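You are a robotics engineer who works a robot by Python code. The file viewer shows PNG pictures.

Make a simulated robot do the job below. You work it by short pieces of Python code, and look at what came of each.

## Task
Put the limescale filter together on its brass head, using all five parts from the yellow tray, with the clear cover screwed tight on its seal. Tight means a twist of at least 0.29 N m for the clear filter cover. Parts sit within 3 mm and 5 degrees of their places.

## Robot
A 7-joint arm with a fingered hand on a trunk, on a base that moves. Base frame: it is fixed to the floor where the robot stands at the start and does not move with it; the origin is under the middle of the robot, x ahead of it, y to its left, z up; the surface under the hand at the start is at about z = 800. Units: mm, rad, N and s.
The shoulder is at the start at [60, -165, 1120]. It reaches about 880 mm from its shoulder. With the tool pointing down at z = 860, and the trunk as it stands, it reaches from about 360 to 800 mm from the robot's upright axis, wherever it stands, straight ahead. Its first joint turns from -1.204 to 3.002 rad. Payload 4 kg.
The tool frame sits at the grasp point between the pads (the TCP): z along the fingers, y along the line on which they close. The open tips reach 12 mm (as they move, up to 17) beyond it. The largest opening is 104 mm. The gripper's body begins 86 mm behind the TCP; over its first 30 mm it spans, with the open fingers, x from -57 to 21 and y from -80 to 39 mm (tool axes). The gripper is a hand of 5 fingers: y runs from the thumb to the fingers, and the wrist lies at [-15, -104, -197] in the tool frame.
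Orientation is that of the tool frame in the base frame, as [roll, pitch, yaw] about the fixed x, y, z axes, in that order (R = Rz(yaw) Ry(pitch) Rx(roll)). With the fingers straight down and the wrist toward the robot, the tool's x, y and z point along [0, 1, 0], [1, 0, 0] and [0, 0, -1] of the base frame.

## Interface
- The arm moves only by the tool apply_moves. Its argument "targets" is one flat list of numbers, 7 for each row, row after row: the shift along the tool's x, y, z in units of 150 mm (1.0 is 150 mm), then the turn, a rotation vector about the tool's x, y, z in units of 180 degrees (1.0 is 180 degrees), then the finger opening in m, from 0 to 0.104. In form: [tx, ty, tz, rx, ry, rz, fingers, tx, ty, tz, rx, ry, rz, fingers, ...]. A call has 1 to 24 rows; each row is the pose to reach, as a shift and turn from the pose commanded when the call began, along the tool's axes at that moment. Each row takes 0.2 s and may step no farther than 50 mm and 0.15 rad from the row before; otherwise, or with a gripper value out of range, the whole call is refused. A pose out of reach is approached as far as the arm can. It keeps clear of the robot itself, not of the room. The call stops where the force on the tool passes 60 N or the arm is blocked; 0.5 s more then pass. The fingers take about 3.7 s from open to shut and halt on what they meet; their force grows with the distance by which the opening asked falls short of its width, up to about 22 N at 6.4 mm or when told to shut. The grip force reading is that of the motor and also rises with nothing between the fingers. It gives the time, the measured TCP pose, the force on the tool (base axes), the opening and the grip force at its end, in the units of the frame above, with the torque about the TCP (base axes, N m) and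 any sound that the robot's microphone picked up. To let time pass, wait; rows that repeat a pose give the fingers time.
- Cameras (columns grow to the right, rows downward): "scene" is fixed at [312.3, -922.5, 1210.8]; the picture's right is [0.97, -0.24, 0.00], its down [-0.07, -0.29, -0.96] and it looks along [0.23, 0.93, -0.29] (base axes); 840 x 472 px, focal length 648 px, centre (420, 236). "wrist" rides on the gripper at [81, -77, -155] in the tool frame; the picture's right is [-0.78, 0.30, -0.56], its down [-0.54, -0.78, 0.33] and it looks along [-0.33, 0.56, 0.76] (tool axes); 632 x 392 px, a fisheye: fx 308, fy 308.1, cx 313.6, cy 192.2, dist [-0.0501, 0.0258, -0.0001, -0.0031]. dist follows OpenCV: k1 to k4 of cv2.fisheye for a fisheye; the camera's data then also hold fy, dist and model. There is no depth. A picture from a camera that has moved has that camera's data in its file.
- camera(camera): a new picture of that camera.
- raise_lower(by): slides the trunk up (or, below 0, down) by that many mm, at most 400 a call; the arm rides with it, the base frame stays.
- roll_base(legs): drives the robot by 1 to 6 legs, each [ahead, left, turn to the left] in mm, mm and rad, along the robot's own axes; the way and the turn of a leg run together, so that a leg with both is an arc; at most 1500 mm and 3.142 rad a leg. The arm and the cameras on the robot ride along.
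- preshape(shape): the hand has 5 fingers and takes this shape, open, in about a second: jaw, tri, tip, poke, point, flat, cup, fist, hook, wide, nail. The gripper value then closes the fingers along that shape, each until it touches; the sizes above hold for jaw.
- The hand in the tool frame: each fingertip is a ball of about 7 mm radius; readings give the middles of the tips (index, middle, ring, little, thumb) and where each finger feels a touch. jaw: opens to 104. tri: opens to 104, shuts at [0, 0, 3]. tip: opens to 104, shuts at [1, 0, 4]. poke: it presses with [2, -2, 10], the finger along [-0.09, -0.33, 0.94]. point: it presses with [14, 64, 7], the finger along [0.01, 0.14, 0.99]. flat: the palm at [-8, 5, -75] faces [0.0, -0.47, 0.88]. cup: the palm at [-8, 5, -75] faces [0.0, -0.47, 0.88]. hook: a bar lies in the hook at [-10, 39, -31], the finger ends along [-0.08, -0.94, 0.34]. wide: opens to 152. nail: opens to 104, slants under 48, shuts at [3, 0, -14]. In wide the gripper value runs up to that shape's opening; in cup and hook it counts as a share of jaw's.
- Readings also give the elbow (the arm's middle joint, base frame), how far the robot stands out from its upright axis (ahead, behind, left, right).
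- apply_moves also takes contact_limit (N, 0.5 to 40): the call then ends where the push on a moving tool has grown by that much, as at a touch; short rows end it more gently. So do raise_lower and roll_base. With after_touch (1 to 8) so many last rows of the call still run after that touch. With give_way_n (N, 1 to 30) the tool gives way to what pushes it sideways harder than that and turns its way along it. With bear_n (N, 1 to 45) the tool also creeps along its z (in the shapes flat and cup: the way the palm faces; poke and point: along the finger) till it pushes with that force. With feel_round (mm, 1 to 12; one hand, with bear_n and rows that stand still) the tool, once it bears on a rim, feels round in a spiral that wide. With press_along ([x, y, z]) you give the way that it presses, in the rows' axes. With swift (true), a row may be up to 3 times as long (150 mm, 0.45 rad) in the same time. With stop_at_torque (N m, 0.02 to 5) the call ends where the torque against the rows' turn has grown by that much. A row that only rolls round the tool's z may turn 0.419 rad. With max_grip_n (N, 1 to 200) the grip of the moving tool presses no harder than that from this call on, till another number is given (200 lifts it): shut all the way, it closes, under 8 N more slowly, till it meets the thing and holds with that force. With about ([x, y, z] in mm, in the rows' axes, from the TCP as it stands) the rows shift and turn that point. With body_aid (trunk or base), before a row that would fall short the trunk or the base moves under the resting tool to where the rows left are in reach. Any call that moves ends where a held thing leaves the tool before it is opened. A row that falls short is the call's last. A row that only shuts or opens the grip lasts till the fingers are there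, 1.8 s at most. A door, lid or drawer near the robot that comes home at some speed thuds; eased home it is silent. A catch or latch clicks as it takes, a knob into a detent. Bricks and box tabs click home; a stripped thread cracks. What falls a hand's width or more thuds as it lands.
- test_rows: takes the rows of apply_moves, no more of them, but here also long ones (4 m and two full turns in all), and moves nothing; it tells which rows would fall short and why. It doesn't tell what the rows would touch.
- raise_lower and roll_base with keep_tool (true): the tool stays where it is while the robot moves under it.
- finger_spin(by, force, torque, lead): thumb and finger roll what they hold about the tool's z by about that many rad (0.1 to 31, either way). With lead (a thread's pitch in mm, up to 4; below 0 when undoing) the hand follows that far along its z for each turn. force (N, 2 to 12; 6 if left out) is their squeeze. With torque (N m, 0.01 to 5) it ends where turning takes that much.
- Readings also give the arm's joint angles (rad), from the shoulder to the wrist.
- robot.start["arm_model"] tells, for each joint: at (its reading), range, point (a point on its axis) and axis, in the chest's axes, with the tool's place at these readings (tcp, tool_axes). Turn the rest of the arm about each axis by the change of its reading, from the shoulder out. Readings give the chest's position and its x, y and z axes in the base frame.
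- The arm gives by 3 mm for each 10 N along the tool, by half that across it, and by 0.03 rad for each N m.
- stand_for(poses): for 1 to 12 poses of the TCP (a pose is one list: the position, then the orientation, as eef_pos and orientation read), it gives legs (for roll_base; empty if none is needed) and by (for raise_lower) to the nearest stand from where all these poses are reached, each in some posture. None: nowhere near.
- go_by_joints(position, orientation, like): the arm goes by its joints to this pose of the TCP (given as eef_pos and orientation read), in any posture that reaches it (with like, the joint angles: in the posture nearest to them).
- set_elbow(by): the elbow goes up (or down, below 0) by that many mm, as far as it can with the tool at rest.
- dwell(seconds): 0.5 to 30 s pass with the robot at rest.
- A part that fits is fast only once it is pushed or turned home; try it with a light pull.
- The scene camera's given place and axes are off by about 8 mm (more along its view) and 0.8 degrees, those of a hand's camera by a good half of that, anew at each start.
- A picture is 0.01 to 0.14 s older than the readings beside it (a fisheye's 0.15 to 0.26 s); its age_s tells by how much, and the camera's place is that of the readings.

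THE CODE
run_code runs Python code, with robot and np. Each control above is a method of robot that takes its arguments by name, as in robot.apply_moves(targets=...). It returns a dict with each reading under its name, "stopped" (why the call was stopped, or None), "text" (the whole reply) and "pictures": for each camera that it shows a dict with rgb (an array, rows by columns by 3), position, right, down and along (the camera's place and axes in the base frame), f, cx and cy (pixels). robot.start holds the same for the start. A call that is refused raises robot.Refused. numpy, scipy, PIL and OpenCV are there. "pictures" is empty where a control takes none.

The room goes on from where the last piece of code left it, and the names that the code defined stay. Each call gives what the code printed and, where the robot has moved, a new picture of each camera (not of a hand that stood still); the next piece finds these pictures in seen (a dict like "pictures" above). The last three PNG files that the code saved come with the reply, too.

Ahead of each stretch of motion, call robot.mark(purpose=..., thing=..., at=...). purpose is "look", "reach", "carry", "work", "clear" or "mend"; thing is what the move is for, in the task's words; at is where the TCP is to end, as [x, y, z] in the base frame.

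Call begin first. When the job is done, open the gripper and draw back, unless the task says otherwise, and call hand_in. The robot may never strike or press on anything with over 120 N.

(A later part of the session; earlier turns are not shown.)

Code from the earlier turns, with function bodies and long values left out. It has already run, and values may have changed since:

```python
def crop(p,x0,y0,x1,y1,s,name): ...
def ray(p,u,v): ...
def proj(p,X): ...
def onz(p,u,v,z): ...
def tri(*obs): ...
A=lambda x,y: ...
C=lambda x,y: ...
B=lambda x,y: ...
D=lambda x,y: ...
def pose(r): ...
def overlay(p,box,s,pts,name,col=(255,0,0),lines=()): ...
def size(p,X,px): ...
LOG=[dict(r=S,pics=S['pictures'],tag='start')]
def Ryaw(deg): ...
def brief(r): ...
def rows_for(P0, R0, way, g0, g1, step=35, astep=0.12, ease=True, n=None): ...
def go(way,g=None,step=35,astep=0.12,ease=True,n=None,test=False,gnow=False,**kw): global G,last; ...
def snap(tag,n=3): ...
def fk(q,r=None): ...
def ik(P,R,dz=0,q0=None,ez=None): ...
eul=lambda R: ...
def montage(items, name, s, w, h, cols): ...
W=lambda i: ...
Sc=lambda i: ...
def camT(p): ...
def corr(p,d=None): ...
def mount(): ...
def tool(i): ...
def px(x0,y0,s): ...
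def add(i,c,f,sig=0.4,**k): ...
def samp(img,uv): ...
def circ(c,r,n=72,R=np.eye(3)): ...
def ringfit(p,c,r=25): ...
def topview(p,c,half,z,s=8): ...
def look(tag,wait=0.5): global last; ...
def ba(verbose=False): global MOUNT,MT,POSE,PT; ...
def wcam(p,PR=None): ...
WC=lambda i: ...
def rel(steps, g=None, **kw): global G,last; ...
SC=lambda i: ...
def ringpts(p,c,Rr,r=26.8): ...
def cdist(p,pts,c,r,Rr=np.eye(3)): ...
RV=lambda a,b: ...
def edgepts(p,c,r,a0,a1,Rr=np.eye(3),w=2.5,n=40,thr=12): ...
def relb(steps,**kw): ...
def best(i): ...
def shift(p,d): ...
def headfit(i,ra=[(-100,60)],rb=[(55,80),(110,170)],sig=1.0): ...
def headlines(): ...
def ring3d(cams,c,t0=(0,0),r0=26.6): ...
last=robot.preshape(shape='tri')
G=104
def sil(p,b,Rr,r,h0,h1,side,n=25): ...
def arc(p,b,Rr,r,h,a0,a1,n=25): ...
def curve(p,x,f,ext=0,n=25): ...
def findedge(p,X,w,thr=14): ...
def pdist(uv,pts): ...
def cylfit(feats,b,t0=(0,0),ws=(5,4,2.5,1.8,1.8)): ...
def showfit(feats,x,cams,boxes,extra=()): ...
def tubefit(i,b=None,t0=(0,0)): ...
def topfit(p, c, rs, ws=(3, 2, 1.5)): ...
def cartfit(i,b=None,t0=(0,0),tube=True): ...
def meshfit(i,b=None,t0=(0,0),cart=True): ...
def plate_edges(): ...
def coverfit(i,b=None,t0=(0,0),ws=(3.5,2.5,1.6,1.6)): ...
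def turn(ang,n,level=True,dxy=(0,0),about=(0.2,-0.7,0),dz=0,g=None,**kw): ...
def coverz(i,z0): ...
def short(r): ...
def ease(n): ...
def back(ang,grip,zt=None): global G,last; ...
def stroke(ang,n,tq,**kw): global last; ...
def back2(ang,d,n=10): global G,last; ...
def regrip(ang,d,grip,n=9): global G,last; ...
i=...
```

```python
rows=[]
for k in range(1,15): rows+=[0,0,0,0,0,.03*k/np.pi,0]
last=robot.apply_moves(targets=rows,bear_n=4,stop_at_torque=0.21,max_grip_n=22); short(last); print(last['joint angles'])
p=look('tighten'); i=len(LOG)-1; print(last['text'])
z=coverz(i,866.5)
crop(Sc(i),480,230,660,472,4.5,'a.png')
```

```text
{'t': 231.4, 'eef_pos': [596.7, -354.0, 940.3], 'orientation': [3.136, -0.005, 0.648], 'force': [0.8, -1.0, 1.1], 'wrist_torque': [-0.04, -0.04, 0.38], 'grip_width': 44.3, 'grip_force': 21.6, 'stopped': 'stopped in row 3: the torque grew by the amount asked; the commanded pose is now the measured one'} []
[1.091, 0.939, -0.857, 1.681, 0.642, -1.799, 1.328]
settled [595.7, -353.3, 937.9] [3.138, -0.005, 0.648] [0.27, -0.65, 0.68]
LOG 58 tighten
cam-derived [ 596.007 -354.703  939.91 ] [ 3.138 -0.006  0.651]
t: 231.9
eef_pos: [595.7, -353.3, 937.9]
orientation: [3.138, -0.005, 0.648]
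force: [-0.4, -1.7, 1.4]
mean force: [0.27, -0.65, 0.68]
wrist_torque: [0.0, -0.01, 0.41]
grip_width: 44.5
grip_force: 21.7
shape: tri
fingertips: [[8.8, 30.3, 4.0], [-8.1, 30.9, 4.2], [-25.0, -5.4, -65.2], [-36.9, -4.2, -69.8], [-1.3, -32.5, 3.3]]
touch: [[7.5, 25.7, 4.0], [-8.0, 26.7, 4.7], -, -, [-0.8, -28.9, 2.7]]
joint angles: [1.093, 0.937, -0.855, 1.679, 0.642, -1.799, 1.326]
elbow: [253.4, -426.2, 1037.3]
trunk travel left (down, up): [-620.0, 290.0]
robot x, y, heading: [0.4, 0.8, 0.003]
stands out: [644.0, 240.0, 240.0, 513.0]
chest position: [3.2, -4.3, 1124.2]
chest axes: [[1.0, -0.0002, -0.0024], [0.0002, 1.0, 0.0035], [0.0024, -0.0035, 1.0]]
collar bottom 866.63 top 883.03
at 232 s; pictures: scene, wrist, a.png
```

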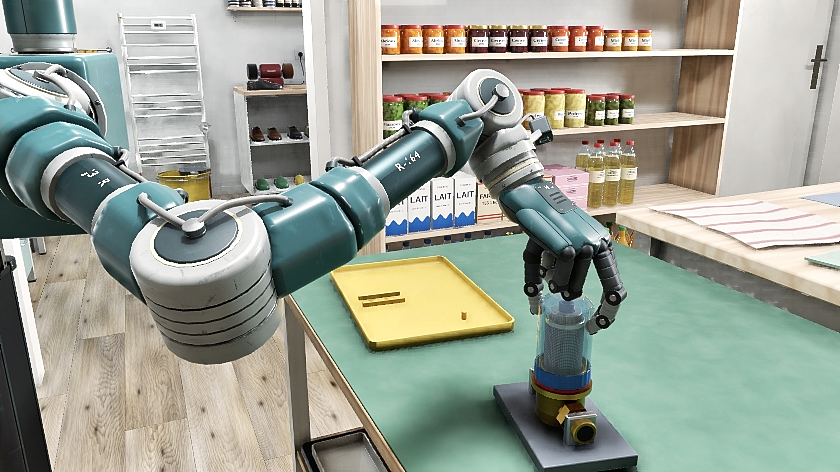

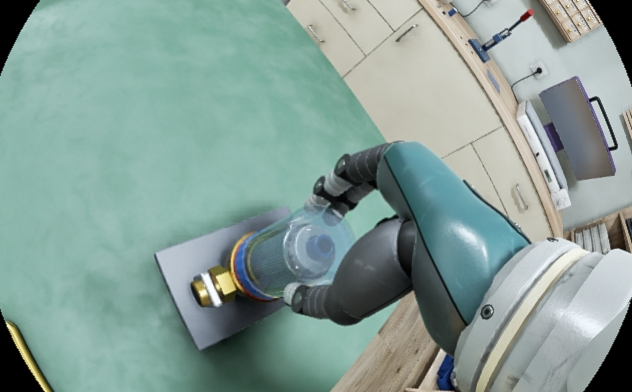

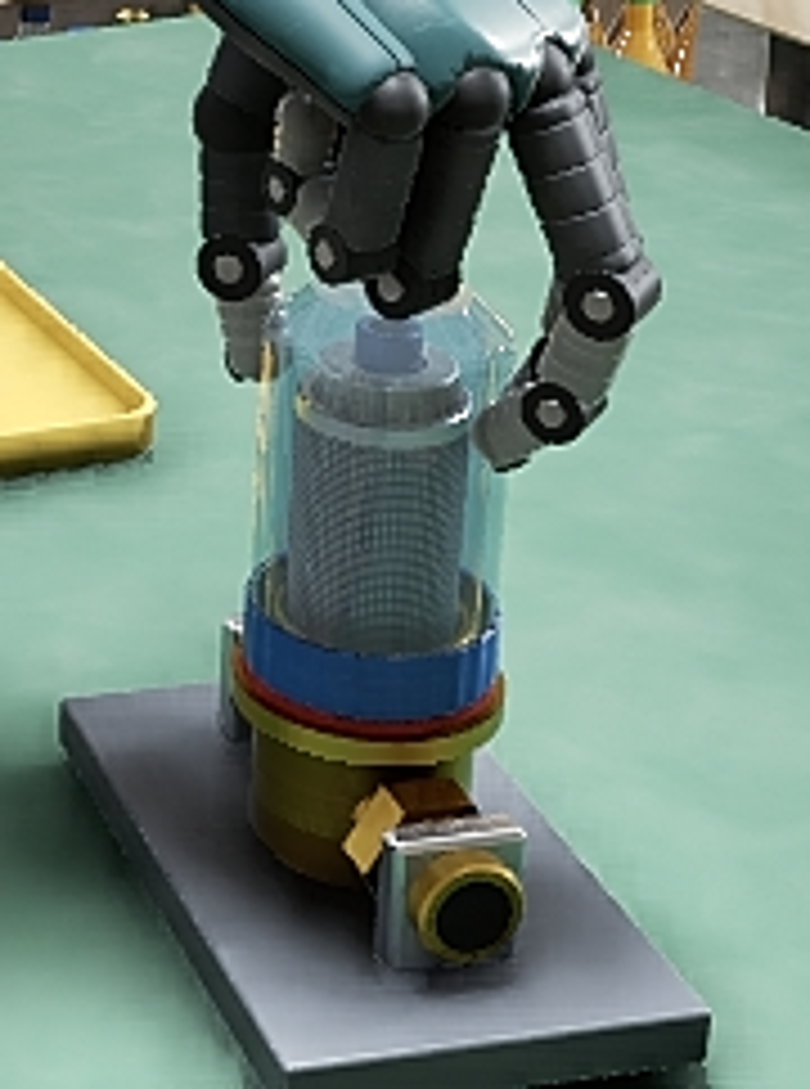

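```python
robot.mark(purpose='clear',thing='clear filter cover',at=[520,-330,1070])
rel([(0,0,0)],g=76,max_grip_n=200)
P,R=pose(last)
way=[(P+[0,0,52],R),([570,-347,1035],Ryaw(-35)),([520,-330,1070],Ryaw(-10))]
r=go(way,g=90,test=True,step=28)
if 'every row' in r['text']:
    go(way,g=90,step=28)
p=look('final'); i=len(LOG)-1
coverz(i,866.5)
crop(Sc(i),480,270,660,472,5,'a.png')
u,v=proj(wcam(W(i),best(i)),[594,-353,890])[0].astype(int)
crop(W(i),u-75,v-65,u+65,v+75,7,'b.png')
montage([(Sc(0),320,240),(Sc(i),320,240)],'c.png',2,330,232,2)
```

```text
t: 233.7
eef_pos: [595.9, -352.8, 937.7]
orientation: [3.138, -0.005, 0.636]
force: [-0.7, 0.0, -1.3]
mean force: [-0.05, -0.18, 0.23]
wrist_torque: [0.0, 0.0, 0.02]
grip_width: 77.1
grip_force: 0.1
shape: tri
fingertips: [[8.1, 45.2, 3.9], [-8.9, 45.0, 3.7], [-24.9, -6.1, -54.9], [-35.8, -7.2, -62.1], [0.6, -46.6, 2.9]]
joint angles: [1.093, 0.934, -0.857, 1.676, 0.639, -1.806, 1.335]
joints allow a turn about the tool's z of: [1.92, -2.793]
every row is in reach
fingertips at the last pose, as now bent (base frame): [[566.0, -330.0, 1067.0], [563.0, -347.0, 1067.0], [509.0, -353.0, 1126.0], [506.0, -364.0, 1133.0], [475.0, -322.0, 1068.0]]
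t: 236.8
eef_pos: [521.4, -331.8, 1069.6]
orientation: [-3.141, 0.004, 1.397]
force: [0.5, -0.4, -0.7]
wrist_torque: [0.02, -0.03, 0.03]
grip_width: 90.8
grip_force: 0.2
shape: tri
fingertips: [[7.7, 52.0, 4.2], [-8.1, 52.0, 4.0], [-24.9, -6.1, -54.9], [-35.8, -7.2, -62.1], [-0.1, -52.7, 2.9]]
joint angles: [1.201, 1.178, -0.641, 1.916, 1.152, -1.7, 0.684]
joints allow a turn about the tool's z of: [2.443, -2.618]
settled [521.4, -331.8, 1069.5] [-3.141, 0.004, 1.397] [0.06, -0.25, 0.13]
LOG 59 final
cam-derived [ 520.519 -330.09  1070.235] [-3.139  0.005  1.397]
collar bottom 866.46 top 881.96
at 237 s; pictures: scene, wrist, a.png, b.png, c.png
```

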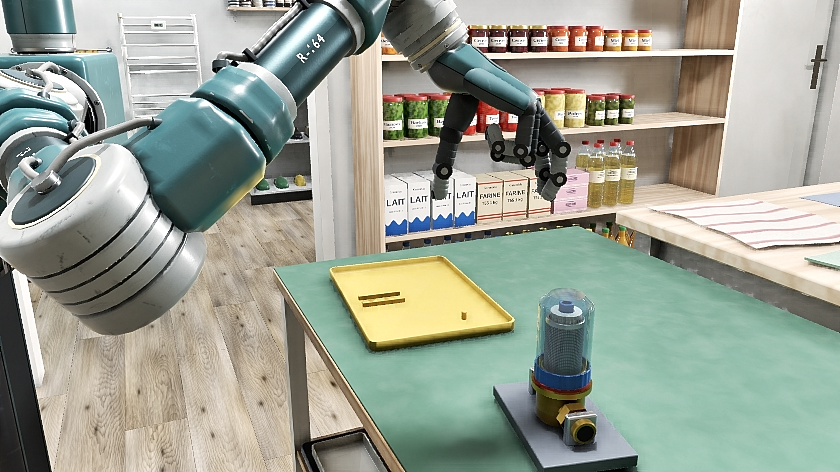

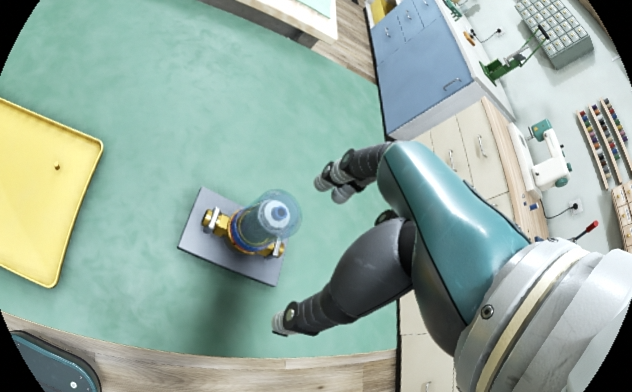

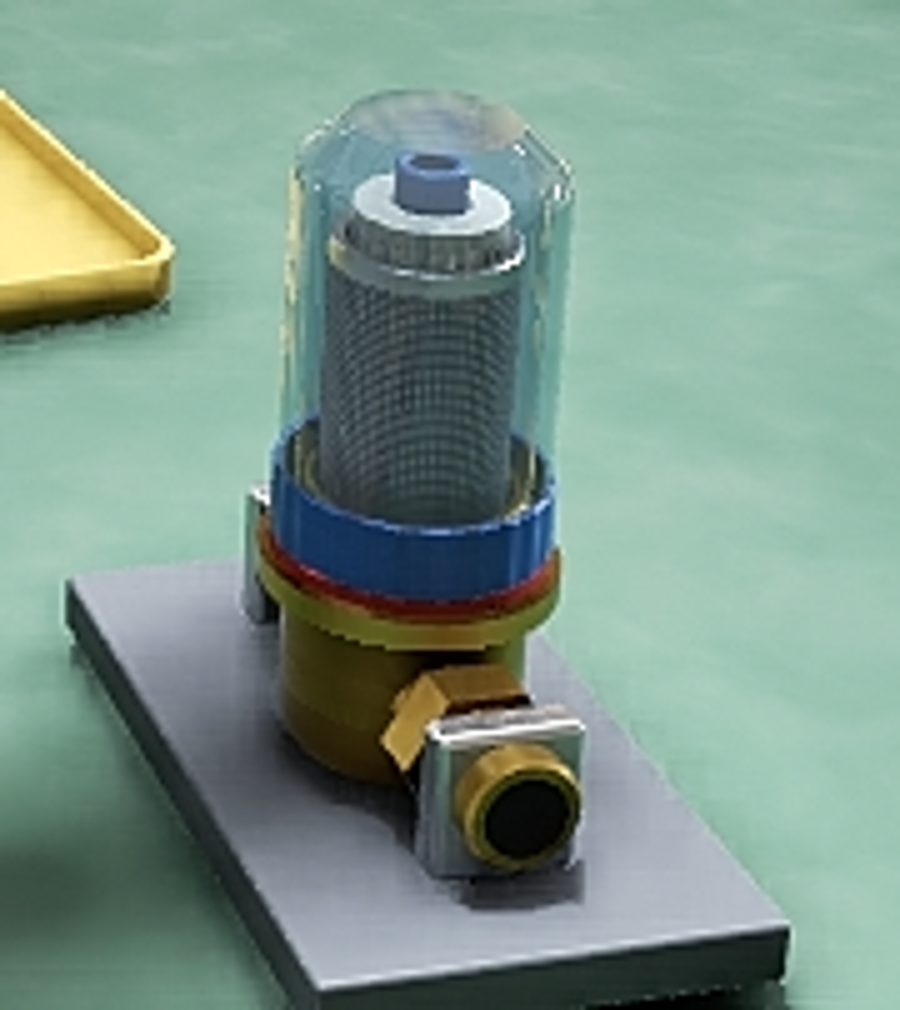

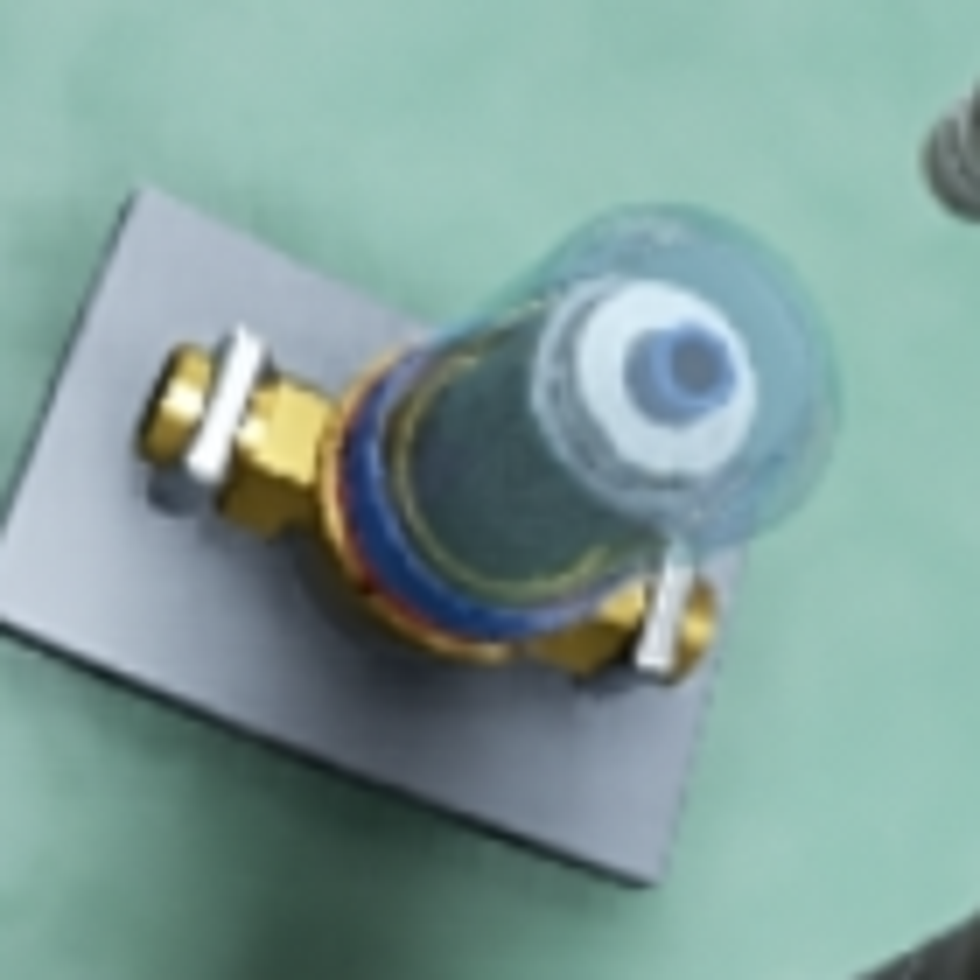

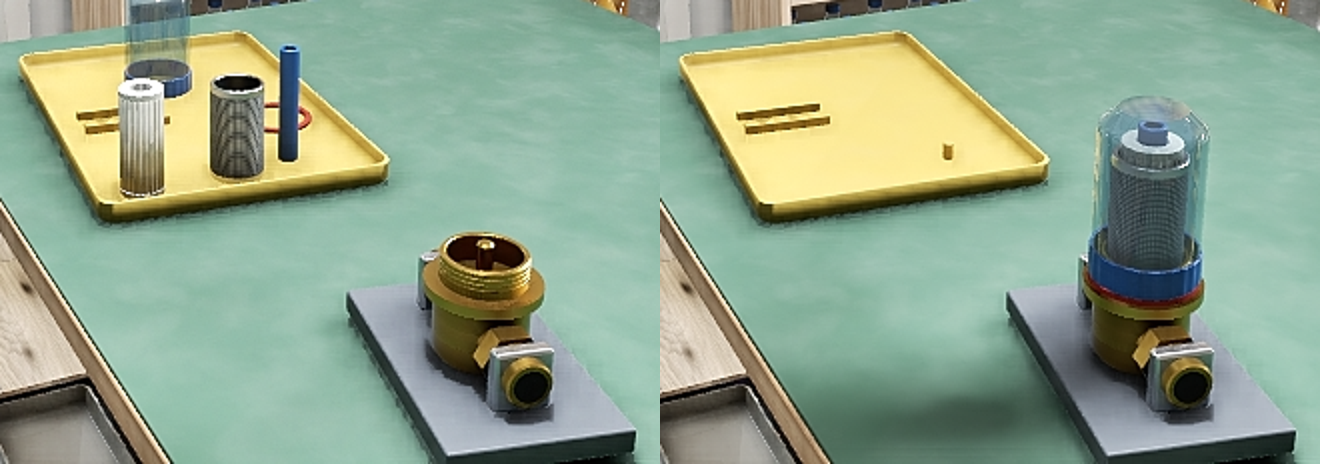

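Request:
hand_in()

```text
Handed in.
```

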